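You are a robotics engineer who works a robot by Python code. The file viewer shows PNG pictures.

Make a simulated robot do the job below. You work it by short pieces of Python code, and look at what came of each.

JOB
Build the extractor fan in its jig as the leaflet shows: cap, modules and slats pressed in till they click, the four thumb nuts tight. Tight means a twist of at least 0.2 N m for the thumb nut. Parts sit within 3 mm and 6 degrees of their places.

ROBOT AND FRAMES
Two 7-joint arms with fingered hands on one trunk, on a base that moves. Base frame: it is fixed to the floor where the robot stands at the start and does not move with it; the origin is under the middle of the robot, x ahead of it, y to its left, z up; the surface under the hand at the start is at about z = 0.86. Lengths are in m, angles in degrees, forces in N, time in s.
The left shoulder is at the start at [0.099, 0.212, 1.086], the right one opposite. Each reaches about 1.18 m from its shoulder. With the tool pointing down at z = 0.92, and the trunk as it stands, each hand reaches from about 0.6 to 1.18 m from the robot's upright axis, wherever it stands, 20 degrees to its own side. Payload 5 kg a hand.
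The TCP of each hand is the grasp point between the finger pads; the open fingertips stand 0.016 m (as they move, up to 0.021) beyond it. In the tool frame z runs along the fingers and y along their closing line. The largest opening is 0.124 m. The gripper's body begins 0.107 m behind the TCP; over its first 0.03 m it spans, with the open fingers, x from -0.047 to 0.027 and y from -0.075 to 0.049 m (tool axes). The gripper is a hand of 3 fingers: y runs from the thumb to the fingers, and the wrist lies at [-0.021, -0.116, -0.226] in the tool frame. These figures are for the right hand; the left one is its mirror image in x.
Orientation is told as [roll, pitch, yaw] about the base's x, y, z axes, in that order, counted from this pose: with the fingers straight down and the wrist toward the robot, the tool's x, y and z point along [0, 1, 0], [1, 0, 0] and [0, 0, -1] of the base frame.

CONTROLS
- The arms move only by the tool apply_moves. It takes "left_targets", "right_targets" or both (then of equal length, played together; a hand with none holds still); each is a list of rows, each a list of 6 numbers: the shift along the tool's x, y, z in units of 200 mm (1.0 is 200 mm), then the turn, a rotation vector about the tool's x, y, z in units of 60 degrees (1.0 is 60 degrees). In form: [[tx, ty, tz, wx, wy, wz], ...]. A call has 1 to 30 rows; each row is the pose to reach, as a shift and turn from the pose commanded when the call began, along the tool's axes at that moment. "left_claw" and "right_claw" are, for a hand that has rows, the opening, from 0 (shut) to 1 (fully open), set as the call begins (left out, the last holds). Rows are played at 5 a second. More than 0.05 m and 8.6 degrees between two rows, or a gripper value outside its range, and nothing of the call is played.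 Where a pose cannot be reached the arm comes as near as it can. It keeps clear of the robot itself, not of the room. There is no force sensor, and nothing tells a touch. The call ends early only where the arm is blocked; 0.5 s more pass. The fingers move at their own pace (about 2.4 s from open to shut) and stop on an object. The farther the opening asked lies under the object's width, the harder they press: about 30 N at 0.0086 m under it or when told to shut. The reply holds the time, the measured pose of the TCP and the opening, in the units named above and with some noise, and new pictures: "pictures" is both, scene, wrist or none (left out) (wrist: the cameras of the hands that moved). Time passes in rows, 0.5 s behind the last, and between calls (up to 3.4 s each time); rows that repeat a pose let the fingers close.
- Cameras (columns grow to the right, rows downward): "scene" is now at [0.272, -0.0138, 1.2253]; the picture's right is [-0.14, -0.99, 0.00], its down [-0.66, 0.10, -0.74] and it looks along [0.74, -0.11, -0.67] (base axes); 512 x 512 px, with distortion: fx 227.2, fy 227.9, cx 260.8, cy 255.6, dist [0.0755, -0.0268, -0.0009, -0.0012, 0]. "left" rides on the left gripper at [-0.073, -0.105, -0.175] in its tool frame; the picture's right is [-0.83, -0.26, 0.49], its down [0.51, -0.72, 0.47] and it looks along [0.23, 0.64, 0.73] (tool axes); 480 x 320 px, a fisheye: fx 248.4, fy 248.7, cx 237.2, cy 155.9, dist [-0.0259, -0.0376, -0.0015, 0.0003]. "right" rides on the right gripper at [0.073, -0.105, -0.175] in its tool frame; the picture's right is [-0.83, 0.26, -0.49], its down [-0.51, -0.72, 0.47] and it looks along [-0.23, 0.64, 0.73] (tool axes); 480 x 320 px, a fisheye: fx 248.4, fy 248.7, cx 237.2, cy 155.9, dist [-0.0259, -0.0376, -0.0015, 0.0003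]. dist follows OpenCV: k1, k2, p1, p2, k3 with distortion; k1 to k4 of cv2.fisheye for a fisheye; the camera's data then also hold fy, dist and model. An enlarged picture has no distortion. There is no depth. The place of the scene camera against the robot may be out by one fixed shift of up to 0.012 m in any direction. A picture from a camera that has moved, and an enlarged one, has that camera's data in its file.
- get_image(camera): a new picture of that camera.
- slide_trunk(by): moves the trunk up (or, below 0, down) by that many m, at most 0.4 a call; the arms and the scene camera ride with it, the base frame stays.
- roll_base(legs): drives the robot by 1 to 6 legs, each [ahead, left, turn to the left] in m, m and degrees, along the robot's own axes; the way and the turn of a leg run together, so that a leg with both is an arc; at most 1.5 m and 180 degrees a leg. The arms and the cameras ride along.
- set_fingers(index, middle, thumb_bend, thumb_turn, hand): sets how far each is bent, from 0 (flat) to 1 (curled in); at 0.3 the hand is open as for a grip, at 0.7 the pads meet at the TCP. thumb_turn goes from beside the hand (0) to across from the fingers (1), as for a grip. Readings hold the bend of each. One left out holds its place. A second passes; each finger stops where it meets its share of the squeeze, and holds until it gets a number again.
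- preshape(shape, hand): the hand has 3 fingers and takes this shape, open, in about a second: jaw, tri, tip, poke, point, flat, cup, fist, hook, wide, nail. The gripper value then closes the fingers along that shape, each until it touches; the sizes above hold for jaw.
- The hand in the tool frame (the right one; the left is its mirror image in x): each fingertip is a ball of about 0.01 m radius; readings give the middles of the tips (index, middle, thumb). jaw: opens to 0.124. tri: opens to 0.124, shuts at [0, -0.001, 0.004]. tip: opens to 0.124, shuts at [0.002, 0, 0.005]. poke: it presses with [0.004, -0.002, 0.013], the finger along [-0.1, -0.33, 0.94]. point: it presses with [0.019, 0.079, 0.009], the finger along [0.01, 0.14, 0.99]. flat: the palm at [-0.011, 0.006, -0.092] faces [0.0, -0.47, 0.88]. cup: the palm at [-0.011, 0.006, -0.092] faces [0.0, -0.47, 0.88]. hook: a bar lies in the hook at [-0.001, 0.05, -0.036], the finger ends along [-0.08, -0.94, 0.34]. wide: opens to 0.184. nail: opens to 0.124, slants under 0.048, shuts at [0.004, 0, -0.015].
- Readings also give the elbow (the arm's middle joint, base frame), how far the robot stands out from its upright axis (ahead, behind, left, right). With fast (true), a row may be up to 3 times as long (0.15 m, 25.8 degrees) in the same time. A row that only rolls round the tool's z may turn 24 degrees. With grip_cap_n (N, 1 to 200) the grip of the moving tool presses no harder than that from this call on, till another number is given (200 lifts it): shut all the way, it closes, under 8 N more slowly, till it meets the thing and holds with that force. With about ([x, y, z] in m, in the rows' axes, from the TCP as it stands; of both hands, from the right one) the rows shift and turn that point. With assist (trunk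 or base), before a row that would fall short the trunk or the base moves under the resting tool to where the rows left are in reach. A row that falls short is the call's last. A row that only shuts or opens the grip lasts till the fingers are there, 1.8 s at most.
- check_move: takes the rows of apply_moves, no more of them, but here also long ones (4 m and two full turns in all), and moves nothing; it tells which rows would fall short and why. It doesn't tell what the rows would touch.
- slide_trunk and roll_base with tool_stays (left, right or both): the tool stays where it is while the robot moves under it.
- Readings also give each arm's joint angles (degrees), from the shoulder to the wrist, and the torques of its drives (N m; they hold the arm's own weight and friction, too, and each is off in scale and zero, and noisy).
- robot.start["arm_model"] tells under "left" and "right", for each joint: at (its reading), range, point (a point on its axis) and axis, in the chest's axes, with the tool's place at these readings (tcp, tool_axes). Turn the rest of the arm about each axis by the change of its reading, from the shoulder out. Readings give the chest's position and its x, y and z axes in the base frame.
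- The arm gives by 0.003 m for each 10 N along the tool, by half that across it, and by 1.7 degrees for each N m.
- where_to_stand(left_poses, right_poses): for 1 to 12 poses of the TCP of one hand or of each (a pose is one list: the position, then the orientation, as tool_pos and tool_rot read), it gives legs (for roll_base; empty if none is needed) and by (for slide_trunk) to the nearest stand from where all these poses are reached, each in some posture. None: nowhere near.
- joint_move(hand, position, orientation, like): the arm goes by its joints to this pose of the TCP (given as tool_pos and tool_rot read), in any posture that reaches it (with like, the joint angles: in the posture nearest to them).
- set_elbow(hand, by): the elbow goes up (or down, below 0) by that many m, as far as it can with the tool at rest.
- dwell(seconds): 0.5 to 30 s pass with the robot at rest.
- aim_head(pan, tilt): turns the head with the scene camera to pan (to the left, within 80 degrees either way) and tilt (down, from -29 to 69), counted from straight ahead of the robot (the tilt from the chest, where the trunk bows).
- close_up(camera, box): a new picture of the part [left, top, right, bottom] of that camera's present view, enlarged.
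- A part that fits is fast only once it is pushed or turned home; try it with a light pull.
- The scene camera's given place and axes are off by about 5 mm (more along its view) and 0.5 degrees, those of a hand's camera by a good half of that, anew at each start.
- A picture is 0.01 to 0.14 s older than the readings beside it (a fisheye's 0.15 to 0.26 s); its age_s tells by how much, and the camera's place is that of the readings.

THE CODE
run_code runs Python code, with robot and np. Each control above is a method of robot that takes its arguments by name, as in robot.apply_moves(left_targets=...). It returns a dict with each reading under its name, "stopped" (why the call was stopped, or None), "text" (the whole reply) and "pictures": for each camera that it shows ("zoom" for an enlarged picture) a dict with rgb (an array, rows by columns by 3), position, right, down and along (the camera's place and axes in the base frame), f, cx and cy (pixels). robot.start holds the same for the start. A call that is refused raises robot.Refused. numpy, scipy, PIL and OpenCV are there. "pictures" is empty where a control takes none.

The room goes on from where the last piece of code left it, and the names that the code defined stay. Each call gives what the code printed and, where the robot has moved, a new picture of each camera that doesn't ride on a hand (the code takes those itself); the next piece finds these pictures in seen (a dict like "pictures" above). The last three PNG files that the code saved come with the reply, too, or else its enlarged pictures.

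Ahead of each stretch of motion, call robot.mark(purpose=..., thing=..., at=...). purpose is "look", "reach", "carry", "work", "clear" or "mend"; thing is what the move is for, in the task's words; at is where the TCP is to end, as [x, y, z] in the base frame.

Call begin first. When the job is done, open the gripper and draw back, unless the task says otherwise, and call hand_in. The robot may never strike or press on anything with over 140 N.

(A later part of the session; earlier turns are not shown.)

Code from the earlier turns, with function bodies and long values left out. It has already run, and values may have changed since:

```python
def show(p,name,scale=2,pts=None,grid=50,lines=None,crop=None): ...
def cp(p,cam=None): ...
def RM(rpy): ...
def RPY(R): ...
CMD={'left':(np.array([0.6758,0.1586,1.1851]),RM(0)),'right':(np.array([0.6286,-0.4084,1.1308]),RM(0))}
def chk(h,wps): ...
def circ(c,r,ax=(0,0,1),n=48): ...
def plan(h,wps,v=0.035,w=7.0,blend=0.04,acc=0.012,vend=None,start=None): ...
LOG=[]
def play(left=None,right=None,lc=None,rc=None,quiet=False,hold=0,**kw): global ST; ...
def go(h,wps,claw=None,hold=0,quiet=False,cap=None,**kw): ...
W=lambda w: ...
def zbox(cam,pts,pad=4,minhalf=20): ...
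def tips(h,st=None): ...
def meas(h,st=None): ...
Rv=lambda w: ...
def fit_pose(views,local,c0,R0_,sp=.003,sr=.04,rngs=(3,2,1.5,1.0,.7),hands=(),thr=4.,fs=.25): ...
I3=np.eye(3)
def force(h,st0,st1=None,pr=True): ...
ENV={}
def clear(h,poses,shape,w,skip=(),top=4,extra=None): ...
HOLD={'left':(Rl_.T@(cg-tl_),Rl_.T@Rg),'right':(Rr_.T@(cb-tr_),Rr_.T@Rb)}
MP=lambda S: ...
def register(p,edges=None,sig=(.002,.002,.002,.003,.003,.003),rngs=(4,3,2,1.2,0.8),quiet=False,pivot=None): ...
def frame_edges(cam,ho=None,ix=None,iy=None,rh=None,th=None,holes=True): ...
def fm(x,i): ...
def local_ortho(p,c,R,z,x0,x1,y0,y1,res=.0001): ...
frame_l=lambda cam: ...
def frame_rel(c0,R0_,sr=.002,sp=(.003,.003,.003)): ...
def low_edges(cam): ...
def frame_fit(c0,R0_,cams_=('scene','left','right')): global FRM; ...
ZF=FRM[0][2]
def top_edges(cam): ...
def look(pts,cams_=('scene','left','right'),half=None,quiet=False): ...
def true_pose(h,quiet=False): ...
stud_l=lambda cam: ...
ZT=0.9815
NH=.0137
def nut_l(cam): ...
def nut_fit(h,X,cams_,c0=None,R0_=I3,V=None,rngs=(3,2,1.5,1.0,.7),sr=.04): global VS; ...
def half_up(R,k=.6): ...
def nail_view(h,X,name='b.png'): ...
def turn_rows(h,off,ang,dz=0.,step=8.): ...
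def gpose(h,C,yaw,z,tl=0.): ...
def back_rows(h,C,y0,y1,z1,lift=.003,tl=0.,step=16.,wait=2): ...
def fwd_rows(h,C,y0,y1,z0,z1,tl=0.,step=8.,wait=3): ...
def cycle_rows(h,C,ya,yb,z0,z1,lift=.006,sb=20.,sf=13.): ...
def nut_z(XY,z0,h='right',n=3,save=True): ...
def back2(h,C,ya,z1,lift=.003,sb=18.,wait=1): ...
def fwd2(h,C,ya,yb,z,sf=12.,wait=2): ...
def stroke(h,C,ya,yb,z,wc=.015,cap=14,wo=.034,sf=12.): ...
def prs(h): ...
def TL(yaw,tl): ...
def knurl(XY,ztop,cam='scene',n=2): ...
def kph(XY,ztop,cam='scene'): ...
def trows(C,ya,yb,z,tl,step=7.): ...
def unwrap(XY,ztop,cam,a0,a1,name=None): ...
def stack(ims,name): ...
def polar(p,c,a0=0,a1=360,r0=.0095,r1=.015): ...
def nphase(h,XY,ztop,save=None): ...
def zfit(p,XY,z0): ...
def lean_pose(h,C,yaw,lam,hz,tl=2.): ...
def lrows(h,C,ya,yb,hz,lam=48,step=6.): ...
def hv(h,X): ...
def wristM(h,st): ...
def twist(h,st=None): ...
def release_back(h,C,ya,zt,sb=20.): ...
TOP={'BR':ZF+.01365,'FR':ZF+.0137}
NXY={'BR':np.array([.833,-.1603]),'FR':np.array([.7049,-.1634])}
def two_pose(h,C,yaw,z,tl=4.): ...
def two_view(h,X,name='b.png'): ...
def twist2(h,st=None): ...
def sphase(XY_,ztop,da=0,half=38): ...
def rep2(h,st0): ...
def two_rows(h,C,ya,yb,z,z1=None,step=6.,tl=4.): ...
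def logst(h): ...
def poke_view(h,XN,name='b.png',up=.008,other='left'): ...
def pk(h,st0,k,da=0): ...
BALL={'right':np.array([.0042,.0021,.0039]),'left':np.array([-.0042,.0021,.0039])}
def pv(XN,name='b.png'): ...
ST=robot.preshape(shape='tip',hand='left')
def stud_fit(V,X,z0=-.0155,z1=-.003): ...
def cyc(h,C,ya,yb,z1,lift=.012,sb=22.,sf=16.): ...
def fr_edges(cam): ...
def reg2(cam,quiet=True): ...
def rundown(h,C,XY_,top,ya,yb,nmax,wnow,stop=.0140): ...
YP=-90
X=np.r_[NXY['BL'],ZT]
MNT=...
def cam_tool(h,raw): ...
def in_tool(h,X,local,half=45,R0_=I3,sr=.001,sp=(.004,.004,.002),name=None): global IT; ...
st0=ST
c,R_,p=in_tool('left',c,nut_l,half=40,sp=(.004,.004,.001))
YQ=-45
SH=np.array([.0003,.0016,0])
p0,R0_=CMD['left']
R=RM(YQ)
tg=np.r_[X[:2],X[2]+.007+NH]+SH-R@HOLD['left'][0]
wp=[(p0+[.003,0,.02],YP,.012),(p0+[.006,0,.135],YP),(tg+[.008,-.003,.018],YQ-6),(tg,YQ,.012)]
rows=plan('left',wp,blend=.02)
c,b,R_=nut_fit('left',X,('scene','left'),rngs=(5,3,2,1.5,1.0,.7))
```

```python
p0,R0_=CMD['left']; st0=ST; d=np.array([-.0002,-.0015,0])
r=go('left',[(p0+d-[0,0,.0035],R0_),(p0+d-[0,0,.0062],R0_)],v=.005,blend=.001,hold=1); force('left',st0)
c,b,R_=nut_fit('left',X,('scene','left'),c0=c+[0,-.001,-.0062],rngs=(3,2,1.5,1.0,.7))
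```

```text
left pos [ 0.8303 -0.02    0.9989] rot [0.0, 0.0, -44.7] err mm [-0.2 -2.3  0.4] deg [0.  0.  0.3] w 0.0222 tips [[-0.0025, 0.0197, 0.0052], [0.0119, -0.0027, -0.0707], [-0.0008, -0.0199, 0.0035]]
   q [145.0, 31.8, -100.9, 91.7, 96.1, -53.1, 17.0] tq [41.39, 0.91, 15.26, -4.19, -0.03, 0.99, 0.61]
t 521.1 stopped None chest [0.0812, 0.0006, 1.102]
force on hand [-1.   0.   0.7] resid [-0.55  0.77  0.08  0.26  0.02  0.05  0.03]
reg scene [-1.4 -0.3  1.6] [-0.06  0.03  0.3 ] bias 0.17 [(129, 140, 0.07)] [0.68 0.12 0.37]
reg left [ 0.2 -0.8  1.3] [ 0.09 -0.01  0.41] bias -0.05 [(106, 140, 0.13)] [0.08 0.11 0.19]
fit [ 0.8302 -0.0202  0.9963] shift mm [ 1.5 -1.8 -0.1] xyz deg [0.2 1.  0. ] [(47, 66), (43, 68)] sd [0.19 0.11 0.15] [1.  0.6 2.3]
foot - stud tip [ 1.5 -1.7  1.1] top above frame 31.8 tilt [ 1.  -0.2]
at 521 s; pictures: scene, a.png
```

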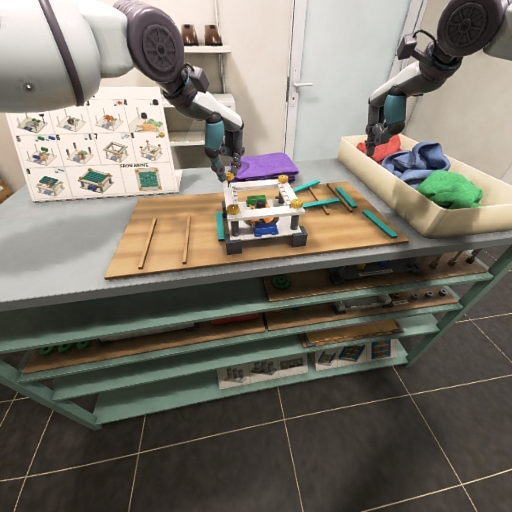

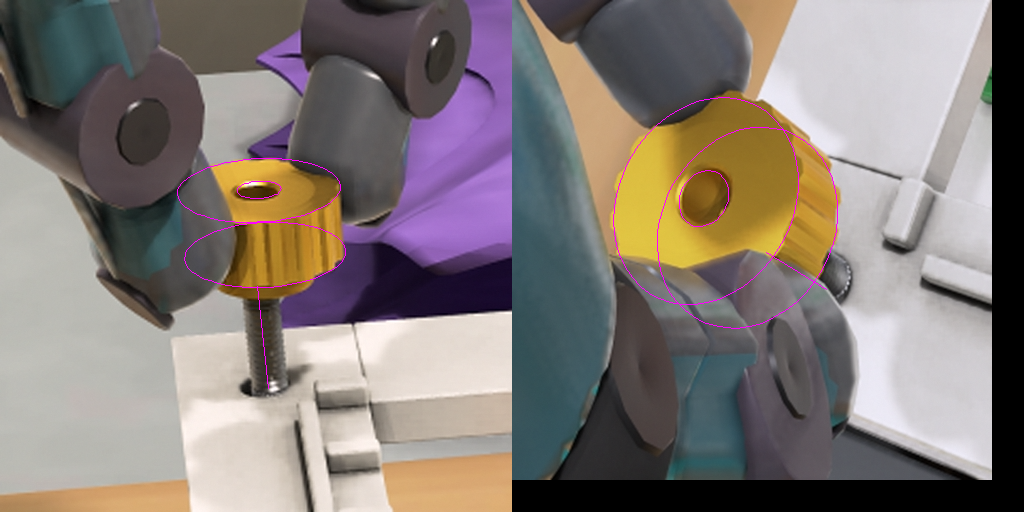

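```python
p0,R0_=CMD['left']; d=np.array([-.001,.0012,0])
r=play(left=[(p0+d,R0_),(p0+d,R0_),(p0+d-[0,0,.0015],R0_),(p0+d-[0,0,.0045],R0_)],quiet=True); prs('left'); force('left',st0)
c,b,R_=nut_fit('left',X,('scene','left'),c0=np.r_[X[:2],c[2]-.0045],rngs=(3,2,1.5,1.0,.7))
```

```text
t 522.4 err [ 1.2 -2.9  0.7] [0.0, 0.0, -44.7] w 0.0222 tips [[-2.5, 19.7, 5.2], [-0.8, -19.9, 3.5]]
force on hand [-0.3  0.5  0.8] resid [ 0.39  0.44 -0.24  0.67 -0.05  0.04  0.04]
reg scene [-1.6 -0.3  1.7] [-0.06  0.03  0.31] bias 0.17 [(130, 140, 0.07)] [0.68 0.12 0.37]
reg left [-0.1 -1.2 -0.8] [ 0.09 -0.    0.28] bias -0.05 [(103, 140, 0.13)] [0.08 0.11 0.19]
fit [ 0.8282 -0.0196  0.9924] shift mm [-0.4 -1.1  0.6] xyz deg [-0.1  1.   0. ] [(37, 68), (50, 68)] sd [0.19 0.11 0.16] [1.  0.6 2.3]
foot - stud tip [-0.6 -1.1 -2.8] top above frame 27.8 tilt [1.  0.1]
at 522 s; pictures: scene, a.png
```

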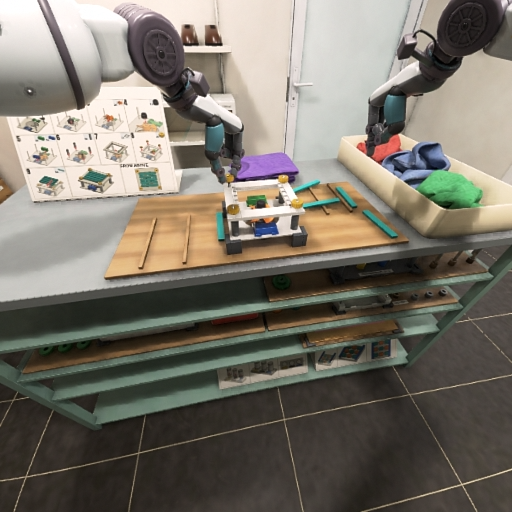

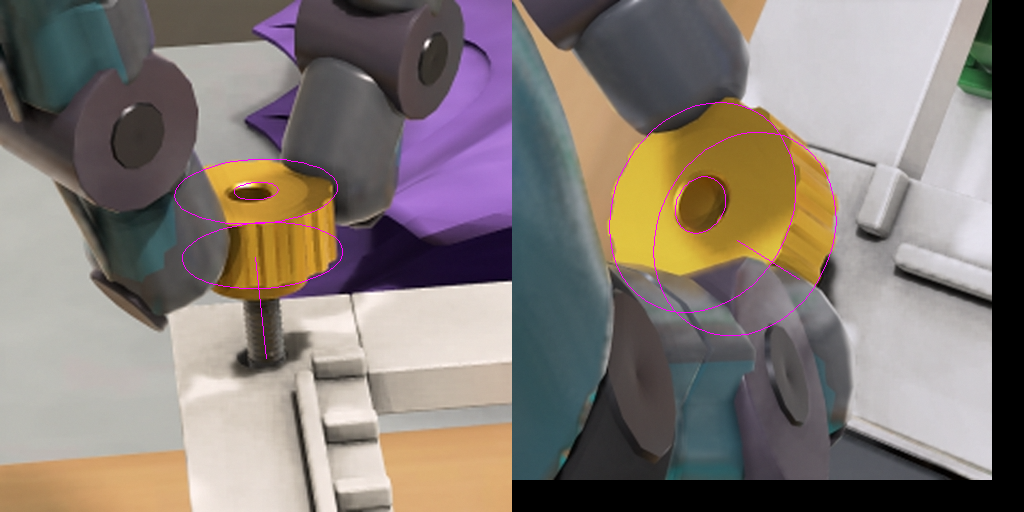

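```python
p0,R0_=CMD['left']
r=go('left',[(p0+[0,.0002,-.0103],R0_)],v=.005,quiet=True); prs('left'); force('left',st0)
c,b,R_=nut_fit('left',X,('scene','left'),c0=np.r_[X[:2],ZF+.018],rngs=(3,2,1.5,1.0,.7),sr=.01)
if c[2]-ZF<.0192:
    robot.mark(purpose='work',thing='thumb nut (back left): turn down',at=[.829,-.018,.988])
    p0,R0_=CMD['left']; CBL=(p0+R0_@np.array([-.0018,-.0008,0]))[:2]; print(CBL)
    r=play(left=turn_rows('left',(-.0018,-.0008),-46,dz=-.001),quiet=True); prs('left')
    r=play(left=release_back('left',CBL,75,ZF+.018+.019),lc=W(.030),quiet=True); prs('left')
    top=nut_z(NXY['BL'],ZF+.018,h='left',n=1,save=False)
    r=play(left=[CMD['left']]*2+cyc('left',CBL,75,-135,top+.0055),lc=W(.0172),quiet=True); prs('left')
    top=nut_z(NXY['BL'],top-.0005,h='left',n=1,save=False); a=nail_view('left',X)
```

```text
t 523.5 err [ 1.8 -0.1  1. ] [0.0, -0.1, -44.7] w 0.0231 tips [[-2.5, 19.7, 5.2], [-0.3, -19.9, 2.7]]
force on hand [ 1.  -0.5  3.2] resid [ 0.01  0.2   0.03  0.58 -0.09 -0.01  0.07]
reg scene [-1.6 -0.5  1.6] [-0.05  0.03  0.15] bias 0.15 [(121, 140, 0.06)] [0.7  0.13 0.38]
reg left [-1.  -1.6 -1.3] [0.1  0.02 0.2 ] bias -0.05 [(100, 140, 0.15)] [0.08 0.11 0.19]
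fit [ 0.828  -0.02    0.9832] shift mm [-0.5 -1.5  0.6] xyz deg [ 0.  -0.1 -0. ] [(34, 74), (55, 74)] sd [0.18 0.11 0.16] [0.5 0.4 0.6]
foot - stud tip [ -0.5  -1.5 -12. ] top above frame 18.6 tilt [-0.1 -0. ]
[ 0.8276 -0.017 ]
t 525.2 err [ 0.1 -0.9  0.3] [0.0, -0.5, -91.1] w 0.0236 tips [[-2.5, 19.7, 5.2], [0.2, -20.8, 3.6]]
t 529.1 err [ 1.7 -0.9  0.9] [-0.1, 0.2, 75.2] w 0.0301 tips [[-2.6, 24.9, 4.7], [0.2, -25.8, 3.8]]
nut top above frame mm [18.14] y -0.0187
t 533.8 err [ 0.2 -0.2  3.3] [0.3, -0.6, -134.5] w 0.0172 tips [[-1.5, 14.9, 4.9], [-1.1, -17.8, 2.9]]
nut top above frame mm [17.77] y -0.0183
at 534 s; pictures: scene, a.png, b.png
```

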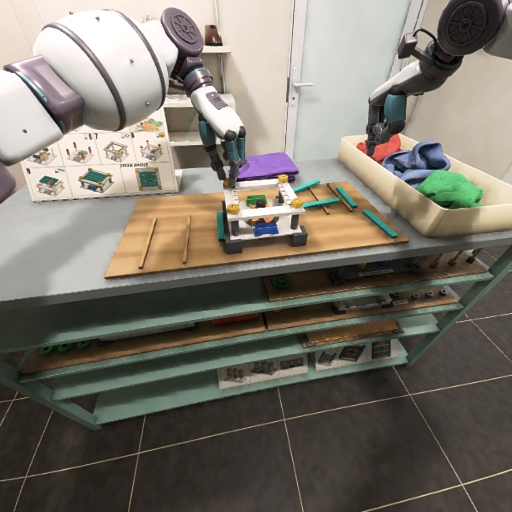

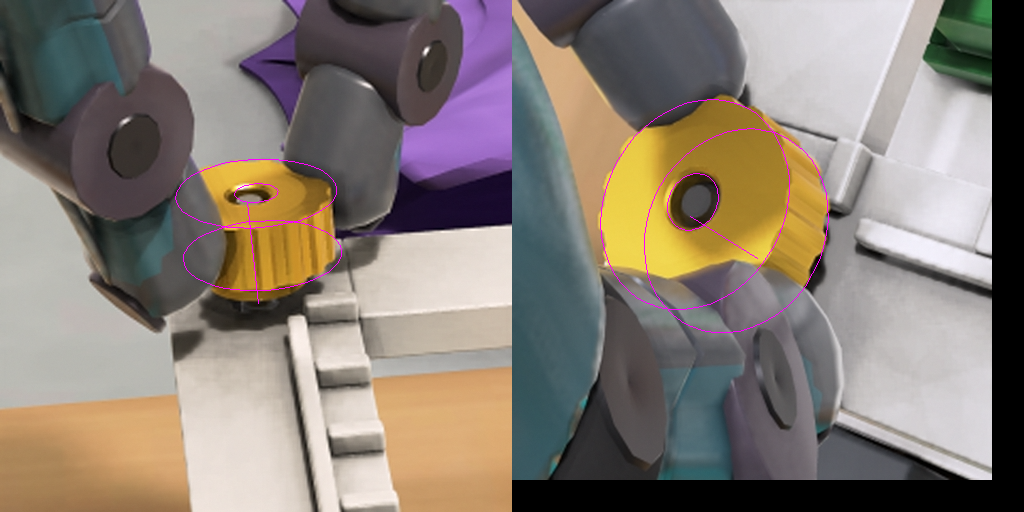

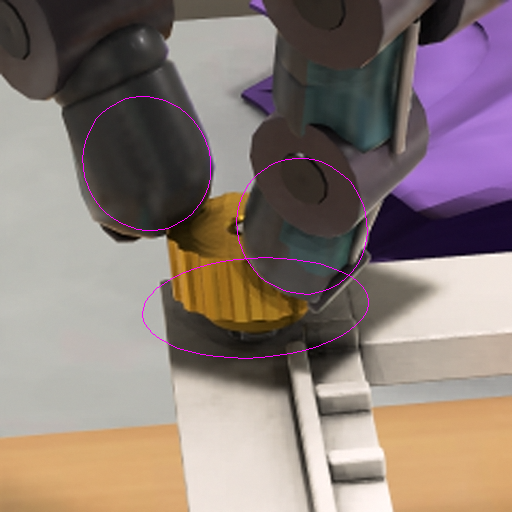

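```python
CBL=CBL+[.0003,-.0009]
top,wn=rundown('left',CBL,NXY['BL'],top,84,-120,4,.0172); a=nail_view('left',X)
```

```text
t 540.4 err [ 0.6 -0.4  3.3] [0.3, -0.4, -119.8] w 0.0181 tips [[-3.1, 14.9, 4.4], [-1.9, -18.7, 2.9]]
nut top above frame mm [17.18] y -0.0183
t 546.7 err [ 0.4 -1.6  2.9] [0.3, -0.3, -119.7] w 0.0187 tips [[-2.4, 17.7, 5.6], [-0.9, -20.8, 2.8]]
nut top above frame mm [16.67] y -0.0184
t 553.1 err [-0.  -1.3  3.9] [0.5, -0.3, -119.6] w 0.0146 tips [[-2.8, 15.0, 5.2], [-0.8, -20.4, 3.7]]
nut top above frame mm [16.23] y -0.0182
t 559.4 err [0.5 0.5 2.4] [0.4, -0.4, -119.8] w 0.0184 tips [[-1.9, 15.8, 4.4], [-1.5, -18.5, 3.4]]
nut top above frame mm [15.74] y -0.0183
at 559 s; pictures: scene, a.png, b.png
```

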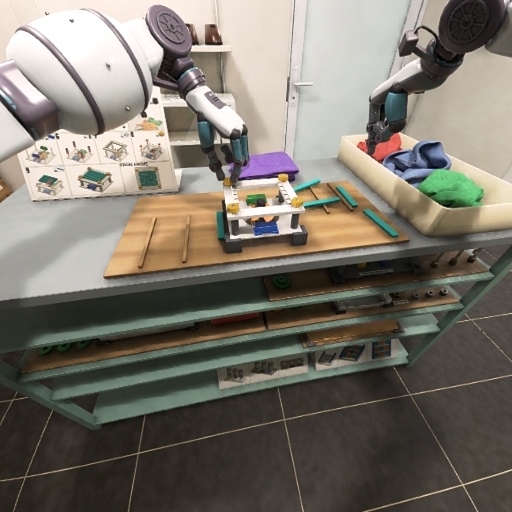

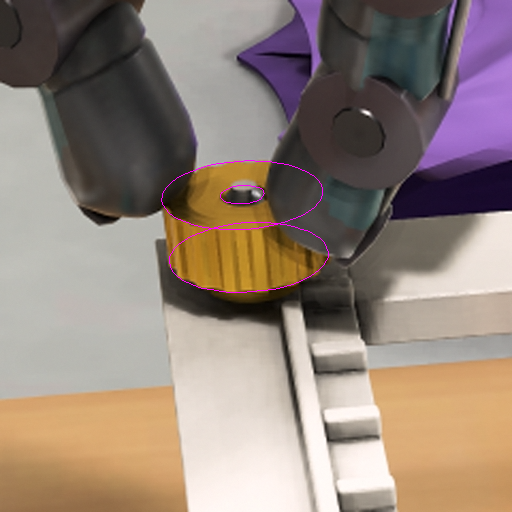

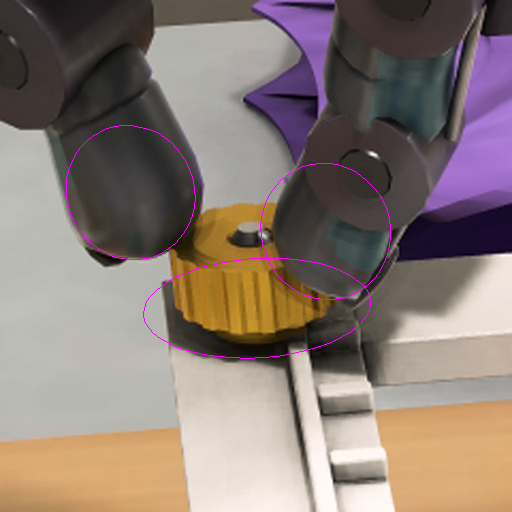

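```python
top,wn=rundown('left',CBL,NXY['BL'],top,84,-120,5,wn,stop=.0137); a=nail_view('left',X); sphase(NXY['BL'],top,-15)
```

```text
t 565.8 err [ 0.7 -0.5  2.9] [0.3, -0.1, -119.6] w 0.0121 tips [[-2.5, 14.9, 5.6], [-0.2, -19.0, 3.6]]
nut top above frame mm [15.21] y -0.0182
t 572.1 err [ 0.8 -0.4  3.2] [0.3, -0.5, -119.4] w 0.0124 tips [[-2.8, 15.9, 6.3], [-0.8, -17.7, 2.7]]
nut top above frame mm [14.76] y -0.0183
t 578.5 err [-0.1 -0.2  2.5] [0.1, -0.3, -119.5] w 0.0133 tips [[-2.9, 13.5, 4.6], [-1.3, -17.0, 4.3]]
nut top above frame mm [14.4] y -0.0182
t 584.8 err [ 1.2 -0.4  3.8] [0.3, -0.2, -119.5] w 0.0121 tips [[-2.3, 16.3, 5.0], [-1.0, -18.0, 4.8]]
nut top above frame mm [14.25] y -0.0182
  scene ridge phase 2.1 [[1.12, 0.18], [2.46, 0.41]] top 14.26
at 585 s; pictures: scene, a.png, b.png
```

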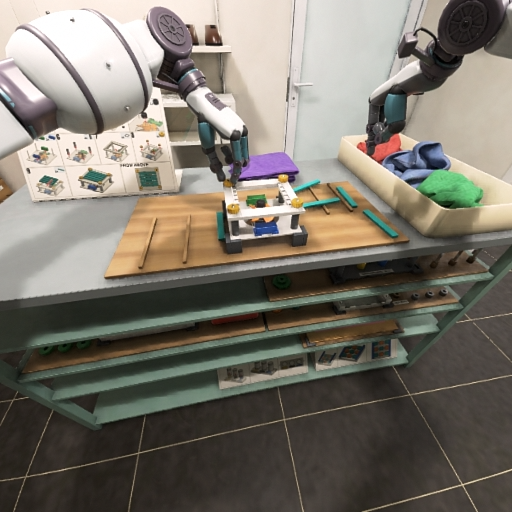

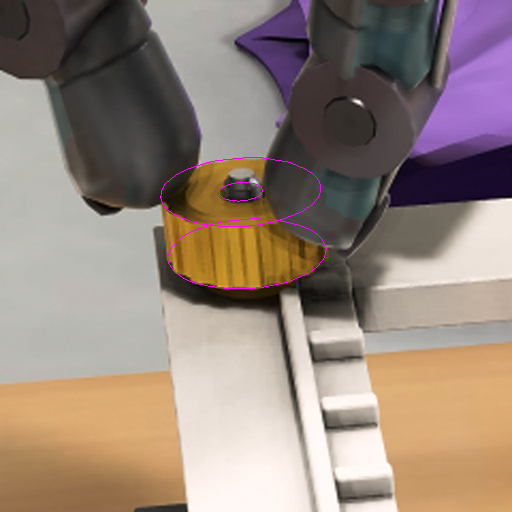

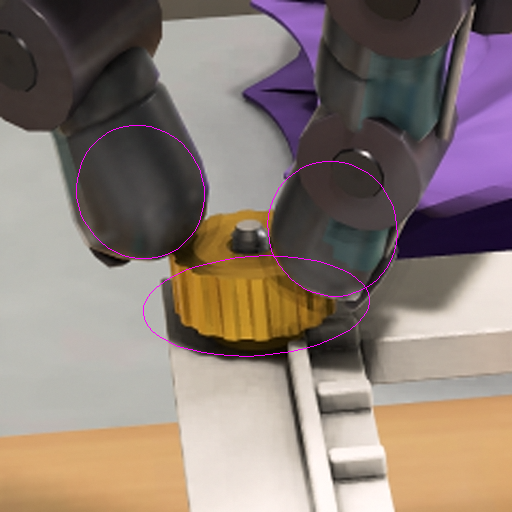

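```python
import inspect
print({k:(np.round(v[0],4),RPY(v[1])) for k,v in CMD.items()})
print(NXY,TOP,ZF,ZT,NH,BALL)
print(ENV.keys())
print({k:v for k,v in ST.items() if k not in('pictures','text')})
p=robot.get_image(camera='scene')['pictures']['scene']
show(p,'a.png',2)
```

```text
{'left': (array([ 0.8279, -0.0179,  0.9856]), array([   0.,    0., -120.])), 'right': (array([ 0.82, -0.38,  1.03]), array([0., 0., 0.]))}
{'BR': array([ 0.832 , -0.1608]), 'FR': array([ 0.7047, -0.1643]), 'FL': array([ 0.7012, -0.0219]), 'BL': array([ 0.8285, -0.0185])} {'BR': np.float64(0.9787441653579436), 'FR': np.float64(0.9786441653579436), 'FL': np.float64(0.9784441653579437), 'BL': np.float64(0.9786441653579436)} 0.9645441653579436 0.9815 0.0137 {'right': array([0.0042, 0.0021, 0.0039]), 'left': array([-0.0042,  0.0021,  0.0039])}
dict_keys(['board', 'plate', 'studFL', 'studFR', 'studBL', 'studBR', 'blkx11', 'blky11', 'blkx1-1', 'blky1-1', 'blkx-11', 'blky-11', 'blkx-1-1', 'blky-1-1', 'hub', 'blades', 'basket', 'cloth', 'leaflet', 'cap', 'slatL', 'green', 'blue', 'spBL', 'spFL', 'spFR', 'spBR', 'battL', 'battR', 'frameF', 'frameB', 'frameS1', 'ribs1', 'rail1', 'frameS-1', 'ribs-1', 'rail-1', 'nutBR', 'nutFR', 'nutFL'])
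{'stopped': None, 'clock': 584.8, 'left_tool_pos': [0.8291, -0.0183, 0.9894], 'left_tool_rot': [0.3, -0.2, -119.5], 'left_width': 0.0121, 'left_shape': 'tip', 'left_bend': [0.64, 0.93, 0.66, 1.0], 'left_fingertips': [[-0.0023, 0.0163, 0.005], [0.0125, -0.0054, -0.0575], [-0.001, -0.018, 0.0048]], 'left_joint angles': [130.6, 19.4, -81.5, 61.5, 125.3, -90.9, -73.5], 'left_joint torques': [42.76, 1.01, 12.53, 2.03, 0.7, 0.14, 0.58], 'left_elbow': [0.5588, 0.3378, 1.1312], 'right_tool_pos': [0.8191, -0.3789, 1.0316], 'right_tool_rot': [0.1, -0.5, 0.0], 'right_width': 0.0001, 'right_shape': 'poke', 'right_bend': [0.71, 0.93, 1.0, 1.0], 'right_fingertips': [[0.0054, 0.0005, 0.0042], [-0.0131, -0.0049, -0.0568], [0.0082, -0.0045, -0.0497]], 'right_joint angles': [150.1, 63.5, -101.4, 98.7, -100.0, 68.0, -142.1], 'right_joint torques': [29.52, -10.85, 16.83, -3.13, -0.47, -0.92, 0.34], 'right_elbow': [0.3239, -0.6222, 1.1832], "left joints allow a turn about the tool's z of": [80.0, -260.0], 'trunk travel left (down, up)': [-0.278, 0.286], 'robot x, y, heading': [-0.0015, 0.0014, 0.2], 'stands out': [0.968, 0.297, 0.425, 0.708], 'chest position': [0.0821, -0.0006, 1.1021], 'chest axes': [[0.8092, 0.0013, -0.5876], [-0.0019, 1.0, -0.0004], [0.5876, 0.0014, 0.8092]], 'head pan, tilt': [-8.3, 42.0]}
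at 585 s; pictures: a.png
```

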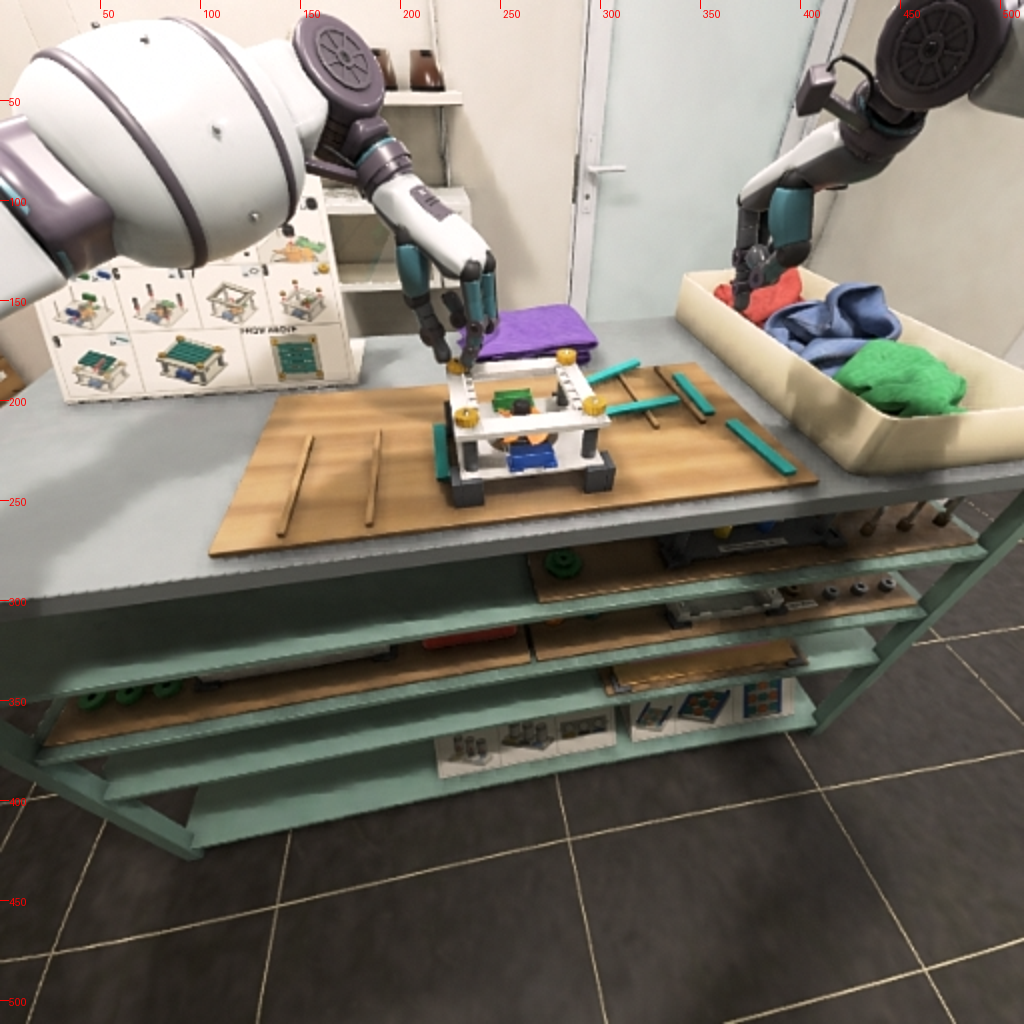

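```python
for c,s in LOG:
    if 'right' in c and s.get('right_shape')=='poke':
        t=tips('right',s)[0]
        k='BR' if t[0]>.77 else 'FR'
        print(s['clock'],k,'cmd',((c['right'][0]-np.r_[NXY[k],TOP[k]])*1000).round(1),RPY(c['right'][1]).round(1),'ball',((t-np.r_[NXY[k],TOP[k]])*1000).round(1),'tip',np.array(s['right_fingertips'][0])*1000,s['right_tool_rot'])
XBL=np.r_[NXY['BL'],TOP['BL']]; XFL=np.r_[NXY['FL'],TOP['FL']]
print(chk('left',[(XBL+[0,0,.04],-120),(XBL+[0,0,.04],-60),(XBL+[0,-.01,.04],0),(XBL+[0,-.01,-.02],0),(XBL+[0,-.01,.04],0),(XFL+[0,0,.04],45),(XFL+[0.01,0,.04],95),(XFL+[0.01,-.015,-.02],95)]))
```

```text
410.0 FR cmd [-10.8  -1.1  39.6] [  8.   0. -90.] ball [ -7.5 -11.6  34.8] tip [3.2 8.  5.2] [8.0, 0.0, -89.9]
411.0 FR cmd [-12.8  14.9  20.6] [  8.   0. -90.] ball [-9.2 12.9 17.9] tip [4.2 2.1 3.9] [8.1, 0.0, -89.9]
412.0 FR cmd [-12.    6.4   5.8] [  8.   0. -90.] ball [-8.9  4.4  9.5] tip [5.  1.1 3.7] [8.4, 0.0, -89.9]
413.0 FR cmd [-12.    9.4  -5.2] [  8.   0. -90.] ball [-10.    4.4   9.9] tip [4.2 1.4 3.6] [8.9, -0.4, -90.2]
413.9 FR cmd [-12.   12.4 -13.2] [  8.   0. -90.] ball [-8.2  6.2  8.7] tip [4.2 1.8 3.9] [9.4, -0.9, -90.3]
414.6 FR cmd [-12.   15.4 -13.2] [  8.   0. -90.] ball [-9.3  4.8  8.9] tip [4.1 4.1 5. ] [9.4, -1.0, -90.3]
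415.3 FR cmd [-12.   18.4 -13.2] [  8.   0. -90.] ball [-8.9  8.4  8.4] tip [4.1 4.1 5. ] [9.6, -1.2, -90.4]
416.1 FR cmd [-10.8  21.9 -13.2] [  8.   0. -90.] ball [-8.9  9.8  7.9] tip [4.1 4.1 5. ] [9.5, -1.3, -90.4]
417.3 FR cmd [ -9.   25.4 -13.2] [  8.   0. -90.] ball [-5.1 23.7 -4.7] tip [ 6.6 -1.2  3.2] [8.6, -1.0, -90.0]
419.0 FR cmd [-10.    2.4  21.8] [  8.   0. -90.] ball [-1.9  2.1 12.3] tip [4.6 1.1 4. ] [7.7, 0.1, -90.1]
420.1 FR cmd [-10.8   2.4   6.8] [  8.   0. -90.] ball [-5.1  2.   8.5] tip [ 5.3 -0.4  3.6] [8.0, 0.0, -90.2]
421.2 FR cmd [-10.8   8.4 -12.2] [  8.   0. -90.] ball [-8.2  3.2  8.6] tip [4.8 1.5 4.1] [9.0, -0.7, -90.5]
421.9 FR cmd [-10.8  12.4 -19.2] [  8.   0. -90.] ball [-8.8  5.1  8.3] tip [4.  1.8 3.8] [9.4, -1.1, -90.5]
422.4 FR cmd [-10.8  15.4 -20.2] [  8.   0. -90.] ball [-9.8  4.3  7.3] tip [3.6 3.1 5. ] [9.6, -1.3, -90.7]
423.4 FR cmd [-10.8  17.9 -20.2] [  8.   0. -90.] ball [-5.2 10.6  9.6] tip [3.5 2.7 4.2] [9.8, -2.1, -90.6]
425.4 BR cmd [-11.5   2.1  23.7] [  8.   0. -90.] ball [-7.  -0.7 16.3] tip [3.7 1.2 4.5] [7.3, 0.5, -90.2]
426.4 BR cmd [-11.8   2.1   6.3] [  8.   0. -90.] ball [-7.2  2.4  9.3] tip [ 5.  -0.5  3.8] [8.9, 0.0, -90.2]
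427.2 BR cmd [-11.8   4.1  -1.7] [  8.   0. -90.] ball [-7.   2.7  9.4] tip [ 5.  -0.5  3.8] [9.2, 0.0, -90.2]
427.7 BR cmd [-11.8   6.6  -3.7] [  8.   0. -90.] ball [-6.3  0.3  8.7] tip [4.2 2.8 3.8] [9.3, -0.1, -90.2]
428.6 BR cmd [-11.8   9.1 -11.7] [  8.   0. -90.] ball [-7.   0.9  8.7] tip [4.2 2.8 3.8] [9.7, -0.4, -90.5]
429.5 BR cmd [-11.8  12.1 -17.7] [  8.   0. -90.] ball [-5.4  3.6  8.5] tip [4.3 3.9 5. ] [9.8, -0.8, -90.3]
430.2 BR cmd [-11.8  15.1 -18.7] [  8.   0. -90.] ball [-6.4  4.   9.3] tip [3.6 3.3 3.9] [10.0, -0.9, -90.5]
430.7 BR cmd [-11.8  17.6 -18.7] [  8.   0. -90.] ball [-6.6  4.6  8.1] tip [3.9 4.1 4.6] [10.0, -1.0, -90.5]
431.4 BR cmd [-11.3  20.1 -18.7] [  8.   0. -90.] ball [-6.8  3.4  8.5] tip [4.2 6.3 5.4] [10.0, -1.5, -90.5]
433.3 BR cmd [-11.8   3.1  36.3] [  8.   0. -90.] ball [-4.6  1.9 36.4] tip [5.4 0.5 4.2] [8.3, 0.3, -89.9]
438.0 BR cmd [ -12.  -219.2   51.3] [0. 0. 0.] ball [ -12.2 -213.    48.3] tip [5.4 0.5 4.2] [0.2, -0.5, 0.1]
left hand would fall short: row 7, 8 (row 7: joint 6, 7 at its end (1 is at the shoulder); short by 0.002 m and 30.0 degrees; another posture of the arm reaches the last pose; with assist the robot looks for a place from which the rows are in reach)
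left fingertips at the last pose, as now bent (base frame): [[0.713, -0.023, 0.954], [0.7, -0.045, 1.016], [0.715, -0.057, 0.955]]
at 585 s; pictures: scene
```

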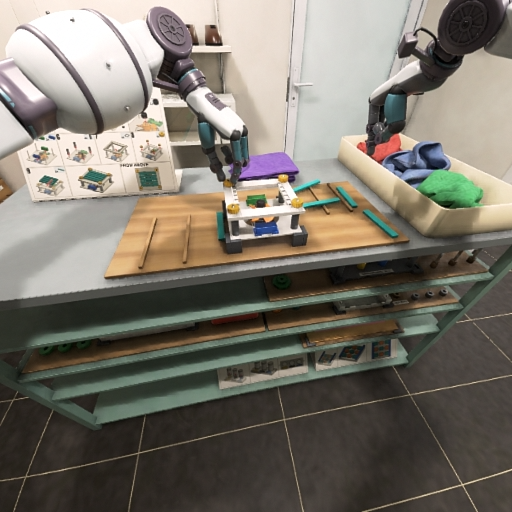

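```python
print(chk('right',[(np.r_[.78,-.2,1.04],45),(XFL+[0.01,0,.05],90),(XFL+[0.01,-.015,-.02],90)]))
ENV['nutBL']=copy.deepcopy(ENV['nutFL']) if 'copy' in globals() else None
print(ENV['nutFL'],ENV['nutBR'])
```

```text
right hand would fall short: row 1, 2, 3 (row 1: joint 7 at its end (1 is at the shoulder); short by 0.028 m and 7.0 degrees; another posture of the arm reaches the last pose; with assist the robot looks for a place from which the rows are in reach)
right fingertips at the last pose, as now bent (base frame): [[0.707, -0.037, 0.956], [0.724, -0.043, 1.017], [0.703, -0.043, 1.01]]
('c', array([ 0.7012, -0.0219,  0.9785]), 0.0127, 0.0137) ('c', array([ 0.833 , -0.1603,  0.9782]), 0.0127, 0.0137)
at 585 s; pictures: scene
```

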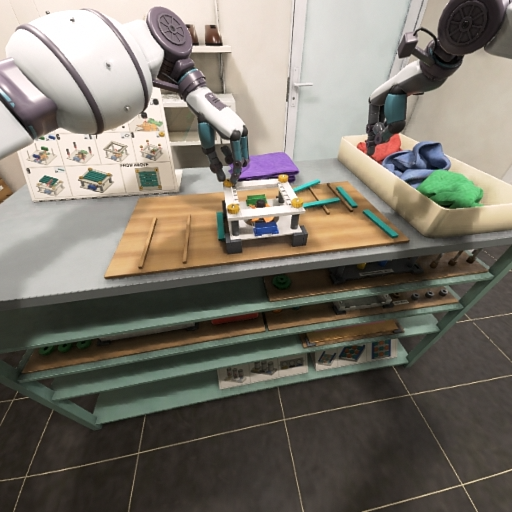

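```python
ENV['nutBL']=('c',np.r_[NXY['BL'],.9786],0.0127,0.0137)
for yB in (0,30,60):
  for yF in (75,90,100):
    w=[(XBL+[0,0,.04],y) for y in np.linspace(-120,yB,8)]+[(XBL+[0,-.01,-.02],yB),(XBL+[0,-.01,.04],yB)]+[(XBL+(XFL-XBL)*t+[0,0,.04],yB+(yF-yB)*t) for t in np.linspace(.15,1,7)]+[(XFL+[0.01,-.015,-.02],yF)]
    print(yB,yF,chk('left',w).split('\n')[0][:230])
print(robot.start['arm_model']['left']['joints'] if 'joints' in robot.start['arm_model']['left'] else robot.start['arm_model']['left'])
for c,s in LOG:
    if 'left' in c and abs(c['left'][0][0]-.701)<.004 and abs(c['left'][0][1]+.021)<.004 and s['clock']>430 and RPY(c['left'][1])[2]>60: print(s['clock'],RPY(c['left'][1]).round(0),s['left_joint angles'],s['left_elbow'])
```

```text
0 75 left hand would fall short: row 16, 17, 18 (row 16: joint 6, 7 at its end (1 is at the shoulder); short by 0.002 m and 64.0 degrees; another posture of the arm reaches the last pose; with assist the robot looks for a place from wh
0 90 left hand would fall short: row 15, 16, 17, 18 (row 15: joint 6, 7 at its end (1 is at the shoulder); short by 0.003 m and 68.0 degrees; another posture of the arm reaches the last pose; with assist the robot looks for a place fro
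0 100 left hand would fall short: row 15, 16, 17, 18 (row 15: joint 6, 7 at its end (1 is at the shoulder); short by 0.002 m and 60.0 degrees; another posture of the arm reaches the last pose; with assist the robot looks for a place fro
30 75 left hand would fall short: row 15, 16, 17, 18 (row 15: joint 6, 7 at its end (1 is at the shoulder); short by 0.002 m and 69.0 degrees; another posture of the arm reaches the last pose; with assist the robot looks for a place fro
30 90 left hand would fall short: row 14, 15, 16, 17, 18 (row 14: joint 6, 7 at its end (1 is at the shoulder); short by 0.002 m and 72.0 degrees; another posture of the arm reaches the last pose; with assist the robot looks for a place
30 100 left hand would fall short: row 13, 14, 15, 16, 17, 18 (row 13: joint 6, 7 at its end (1 is at the shoulder); short by 0.003 m and 82.0 degrees; another posture of the arm reaches the last pose; with assist the robot looks for a p
60 75 left hand would fall short: row 11, 12, 13, 14, 15, 16, 17, 18 (row 11: joint 5, 6 at its end (1 is at the shoulder); short by 0.005 m and 108.0 degrees; another posture of the arm reaches the last pose; with assist the robot look
60 90 left hand would fall short: row 11, 12, 13, 14, 15, 16, 17, 18 (row 11: joint 5, 6 at its end (1 is at the shoulder); short by 0.005 m and 107.0 degrees; another posture of the arm reaches the last pose; with assist the robot look
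60 100 left hand would fall short: row 11, 12, 13, 14, 15, 16, 17, 18 (row 11: joint 3, 6, 7 at its end (1 is at the shoulder); short by 0.004 m and 92.0 degrees; another posture of the arm reaches the last pose; with assist the robot lo
{'at': [128.08, 41.21, -47.3, 113.8, 71.68, -115.17, 58.68], 'range': [[-66.0, 170.0], [-23.0, 147.0], [-147.0, 147.0], [2.0, 144.0], [-164.0, 164.0], [-115.0, 115.0], [-172.0, 172.0]], 'point': [[0.02, 0.1279, 0.0], [0.02, 0.2117, 0.0], [0.105, 0.3063, 0.0666], [0.3019, 0.5071, 0.2519], [0.2823, 0.4117, 0.3603], [0.2003, 0.1799, 0.5328], [0.253, 0.1798, 0.517]], 'axis': [[0.0, -1.0, 0.0], [-0.6168, 0.0, 0.7871], [-0.5921, -0.6589, -0.464], [0.805, -0.5101, -0.3029], [0.2729, 0.7717, -0.5744], [-0.247, -0.5208, -0.8171], [-0.9576, 0.0021, 0.2882]], 'slides': [False, False, False, False, False, False, False], 'tcp': [0.427, 0.158, 0.4195], 'tool_axes': [[0.0017, 1.0, -0.0017], [0.8064, -0.0004, 0.5913], [0.5913, -0.0023, -0.8064]]}
444.8 [ 0.  0. 88.] [157.5, 10.2, -112.1, 92.3, 108.7, -110.1, 159.4] [0.5102, 0.2678, 1.3233]
445.5 [ 0.  0. 88.] [157.2, 10.3, -112.2, 92.6, 108.4, -109.8, 159.5] [0.5133, 0.2686, 1.3221]
446.7 [ 0.  0. 88.] [156.2, 10.2, -112.5, 93.1, 107.9, -109.1, 160.4] [0.5168, 0.2657, 1.315]
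452.5 [ 0.  0. 95.] [156.4, 9.3, -112.4, 89.5, 111.9, -111.5, 164.6] [0.5179, 0.258, 1.3188]
at 585 s; pictures: scene
```

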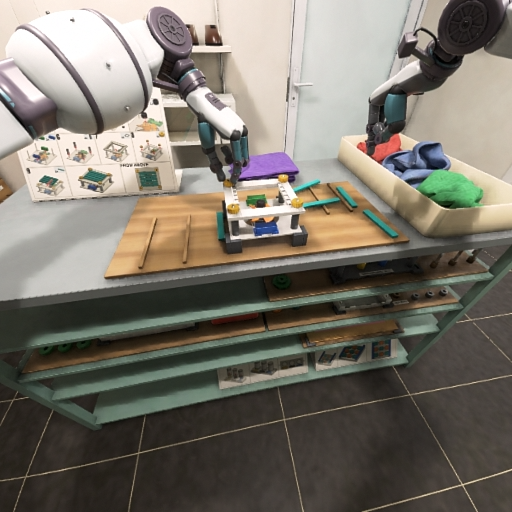

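```python
TB=np.array([.8252,-.0237,TOP['BL']+.015])
robot.mark(purpose='reach',thing='back-left thumb nut',at=TB.tolist())
p0=CMD['left'][0]
go('left',[(p0+[0,0,.016],-120),(TB+[0,0,.022],0)],blend=.008,w=8,cap=200)
ST=robot.preshape(shape='poke',hand='left'); logst('left')
go('left',[(TB+[0,0,.004],0)],hold=3,v=.008)
prs('left')
a,b=poke_view('left',XBL,other='right')
```

```text
left pos [ 0.8266 -0.024   1.0159] rot [-0.1, -0.1, 0.2] err mm [ 1.4 -0.3  0.3] deg [-0.1 -0.1  0.2] w 0.0164 tips [[-0.0019, 0.0171, 0.0058], [0.0125, -0.0054, -0.0575], [-0.0001, -0.0178, 0.0029]]
   q [153.6, 25.1, -107.7, 96.4, 78.3, -69.6, 74.9] tq [40.4, 2.1, 13.06, -5.68, -0.9, 0.4, 0.47]
t 588.7 stopped None chest [0.0822, -0.0001, 1.099]
left pos [ 0.8269 -0.024   0.999 ] rot [0.0, 0.0, 0.2] err mm [ 1.7 -0.3  1.4] deg [0.  0.  0.2] w 0.0 tips [[-0.0053, 0.0008, 0.0047], [0.0133, -0.0038, -0.0565], [-0.0078, -0.0043, -0.0498]]
   q [152.7, 25.0, -108.7, 97.1, 76.9, -68.7, 76.3] tq [40.72, 1.82, 13.28, -6.1, -0.89, 0.25, 0.64]
t 591.8 stopped None chest [0.0827, -0.0006, 1.1002]
t 591.8 err [ 1.7 -0.3  1.4] [0.0, 0.0, 0.2] w 0.0 tips [[-5.3, 0.8, 4.7], [-7.8, -4.3, -49.8]]
reg scene [-1.8 -0.9  1.5] right [ 0.8 -1.1  1.2] index ball rel. nut top [-0.8, -10.8, 15.7]
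at 592 s; pictures: scene, b.png
```

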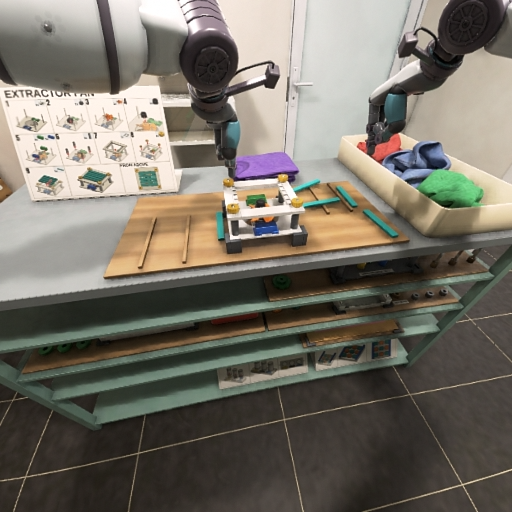

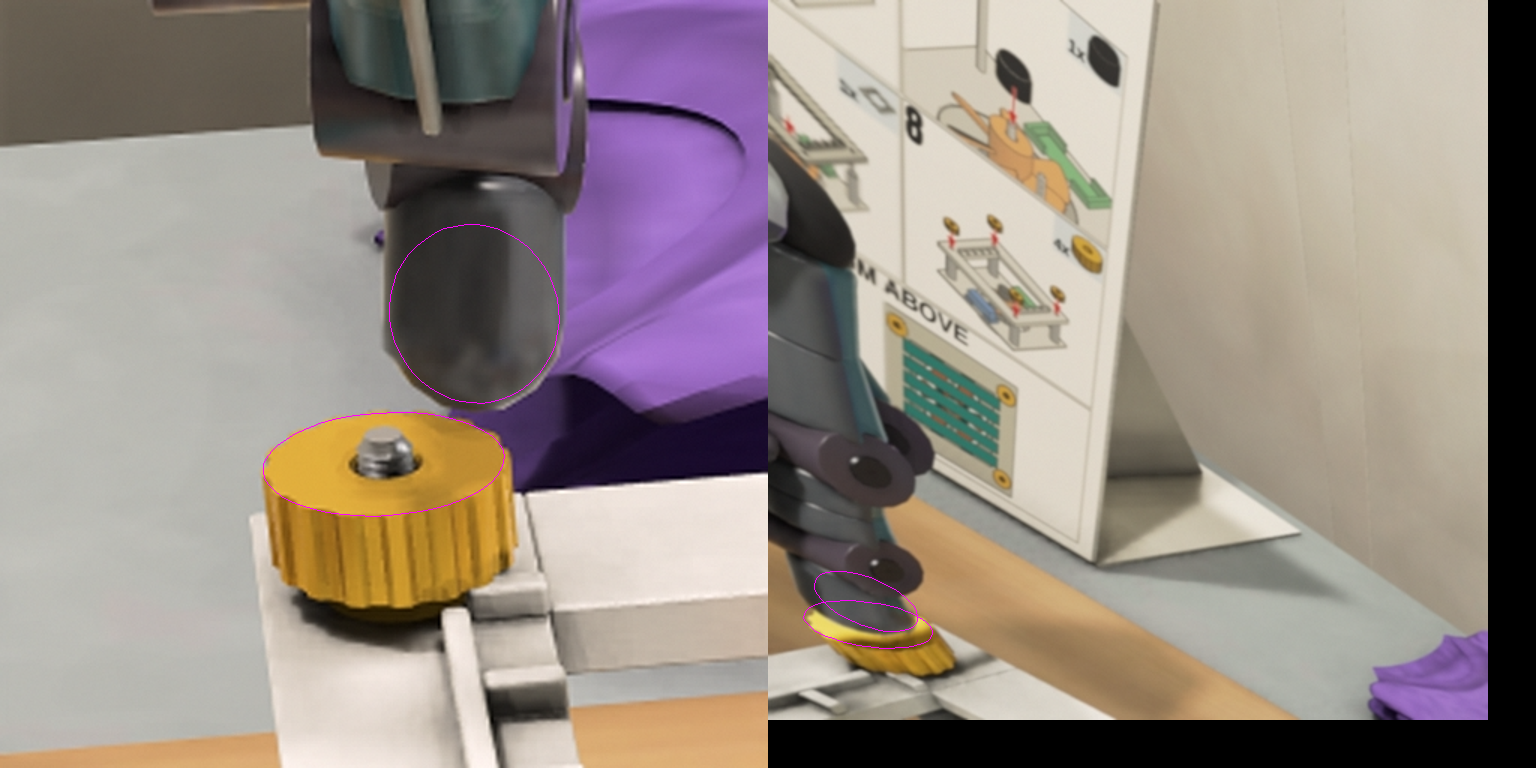

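```python
stF=ST; sphase(NXY['BL'],TOP['BL'])
T0=np.array([.8252,-.0232,TOP['BL']+.0135])
robot.mark(purpose='work',thing='back-left thumb nut (tighten)',at=(T0+[-.015,0,0]).tolist())
def stg(h,T,yaw,drag,dz,k,st0,rad=0,lean=0,v=.008,hold=1):
    R=RM(yaw); go(h,[(T-R[:,1]*drag*1e-3+R[:,0]*rad*1e-3+[0,0,dz*1e-3],R@Rv(np.radians([0,lean,0])))],v=v,hold=hold,quiet=True,cap=200)
    return pk(h,st0,k)
stg('left',T0,0,0,-8,'BL',stF)
pv(XBL)
```

```text
scene ridge phase 0.9 [[1.79, 0.16], [0.55, 0.5]] top 14.19
t 592.9 F on hand [ 1.2 -0.2 11.6] err [ 1.2 -1.1  9.1] tip [-4.5  0.9  4.4] ball rel [ -1.2 -10.3  10.2]
  scene ridge phase 2.4 [[2.44, 0.39], [2.34, 0.34]] top 14.14
at 593 s; pictures: scene, b.png
```

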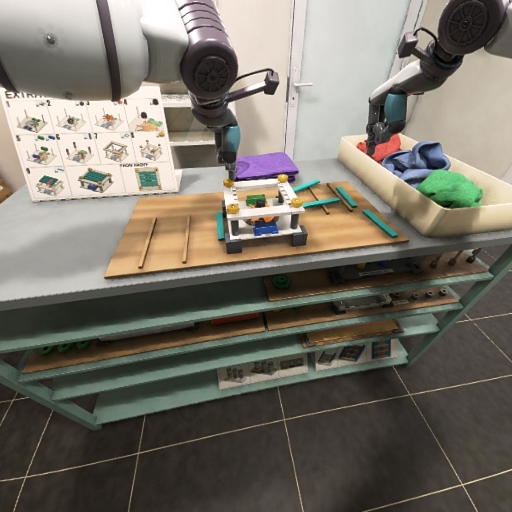

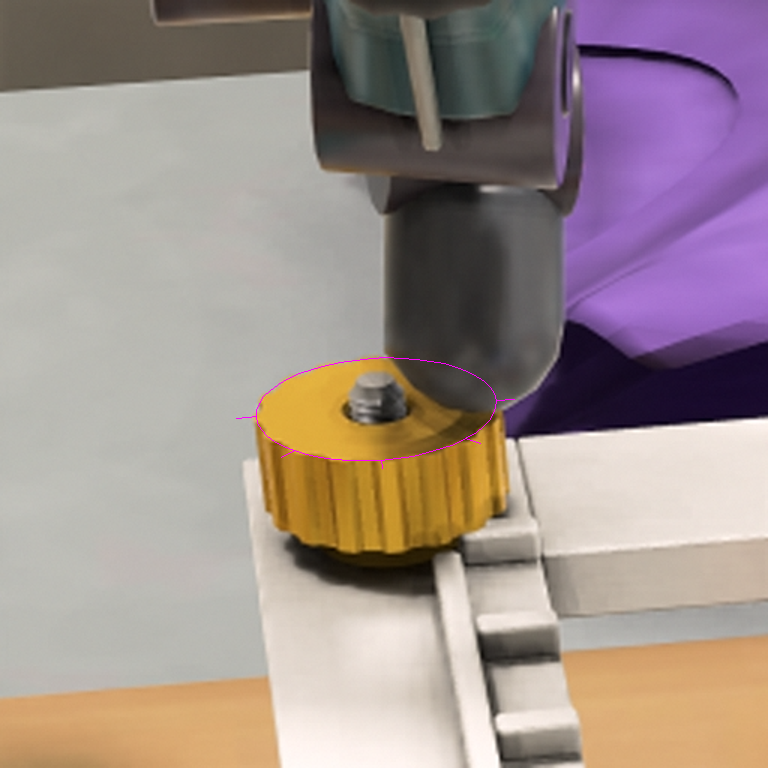

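```python
stg('left',T0,0,3.5,-27,'BL',stF,rad=.5)
stg('left',T0,0,6.5,-30,'BL',stF,rad=.8)
pv(XBL)
```

```text
t 594.2 F on hand [ 8.9  0.8 40.3] err [ 3.5 -2.2 26.6] tip [-4.1  2.1  3.9] ball rel [ -1.1 -10.6   9.3]
  scene ridge phase 0.8 [[1.23, 0.21], [0.53, 0.41]] top 14.08
t 595.1 F on hand [13.   1.8 46.1] err [ 3.7 -2.2 29.5] tip [-4.1  2.1  3.9] ball rel [ -3.8 -10.3   9.2]
  scene ridge phase 20.2 [[19.32, 0.32], [21.17, 0.32]] top 14.13
at 595 s; pictures: scene, b.png
```

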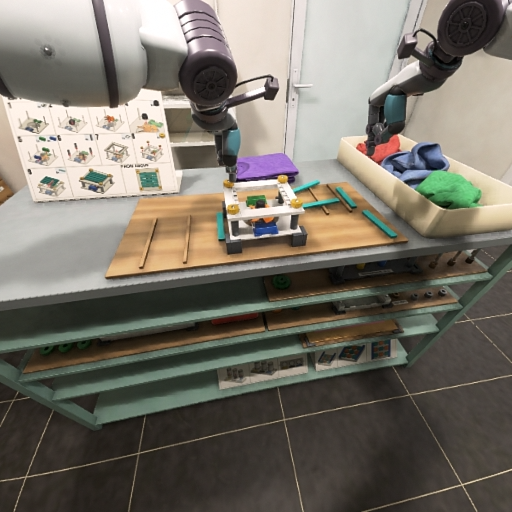

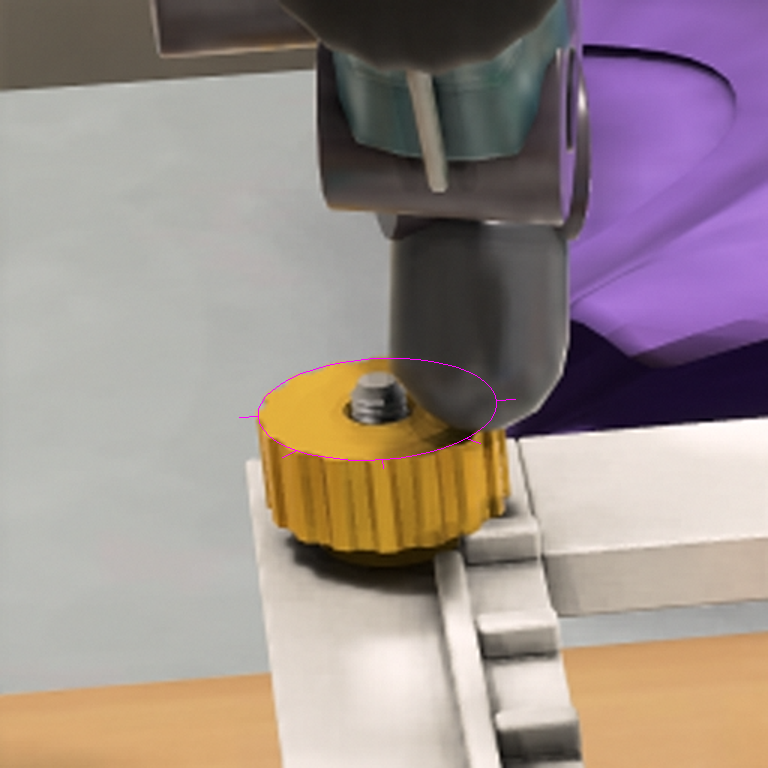

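```python
stg('left',T0,0,9,-34,'BL',stF,rad=1.0)
stg('left',T0,0,11.5,-36,'BL',stF,rad=1.3)
pv(XBL)
```

```text
t 596.0 F on hand [15.7  0.3 51.4] err [ 4.6 -1.4 33.6] tip [-4.1  2.1  3.9] ball rel [-5.4 -9.3  9.3]
  scene ridge phase 16.2 [[15.37, 0.44], [17.11, 0.36]] top 14.09
t 596.6 F on hand [16.8 -1.4 54.7] err [ 6.3 -2.  35.6] tip [-3.7  4.3  5.1] ball rel [-4.  -9.2  8.3]
  scene ridge phase 16.6 [[16.18, 0.29], [16.86, 0.34]] top 14.13
at 597 s; pictures: scene, b.png
```

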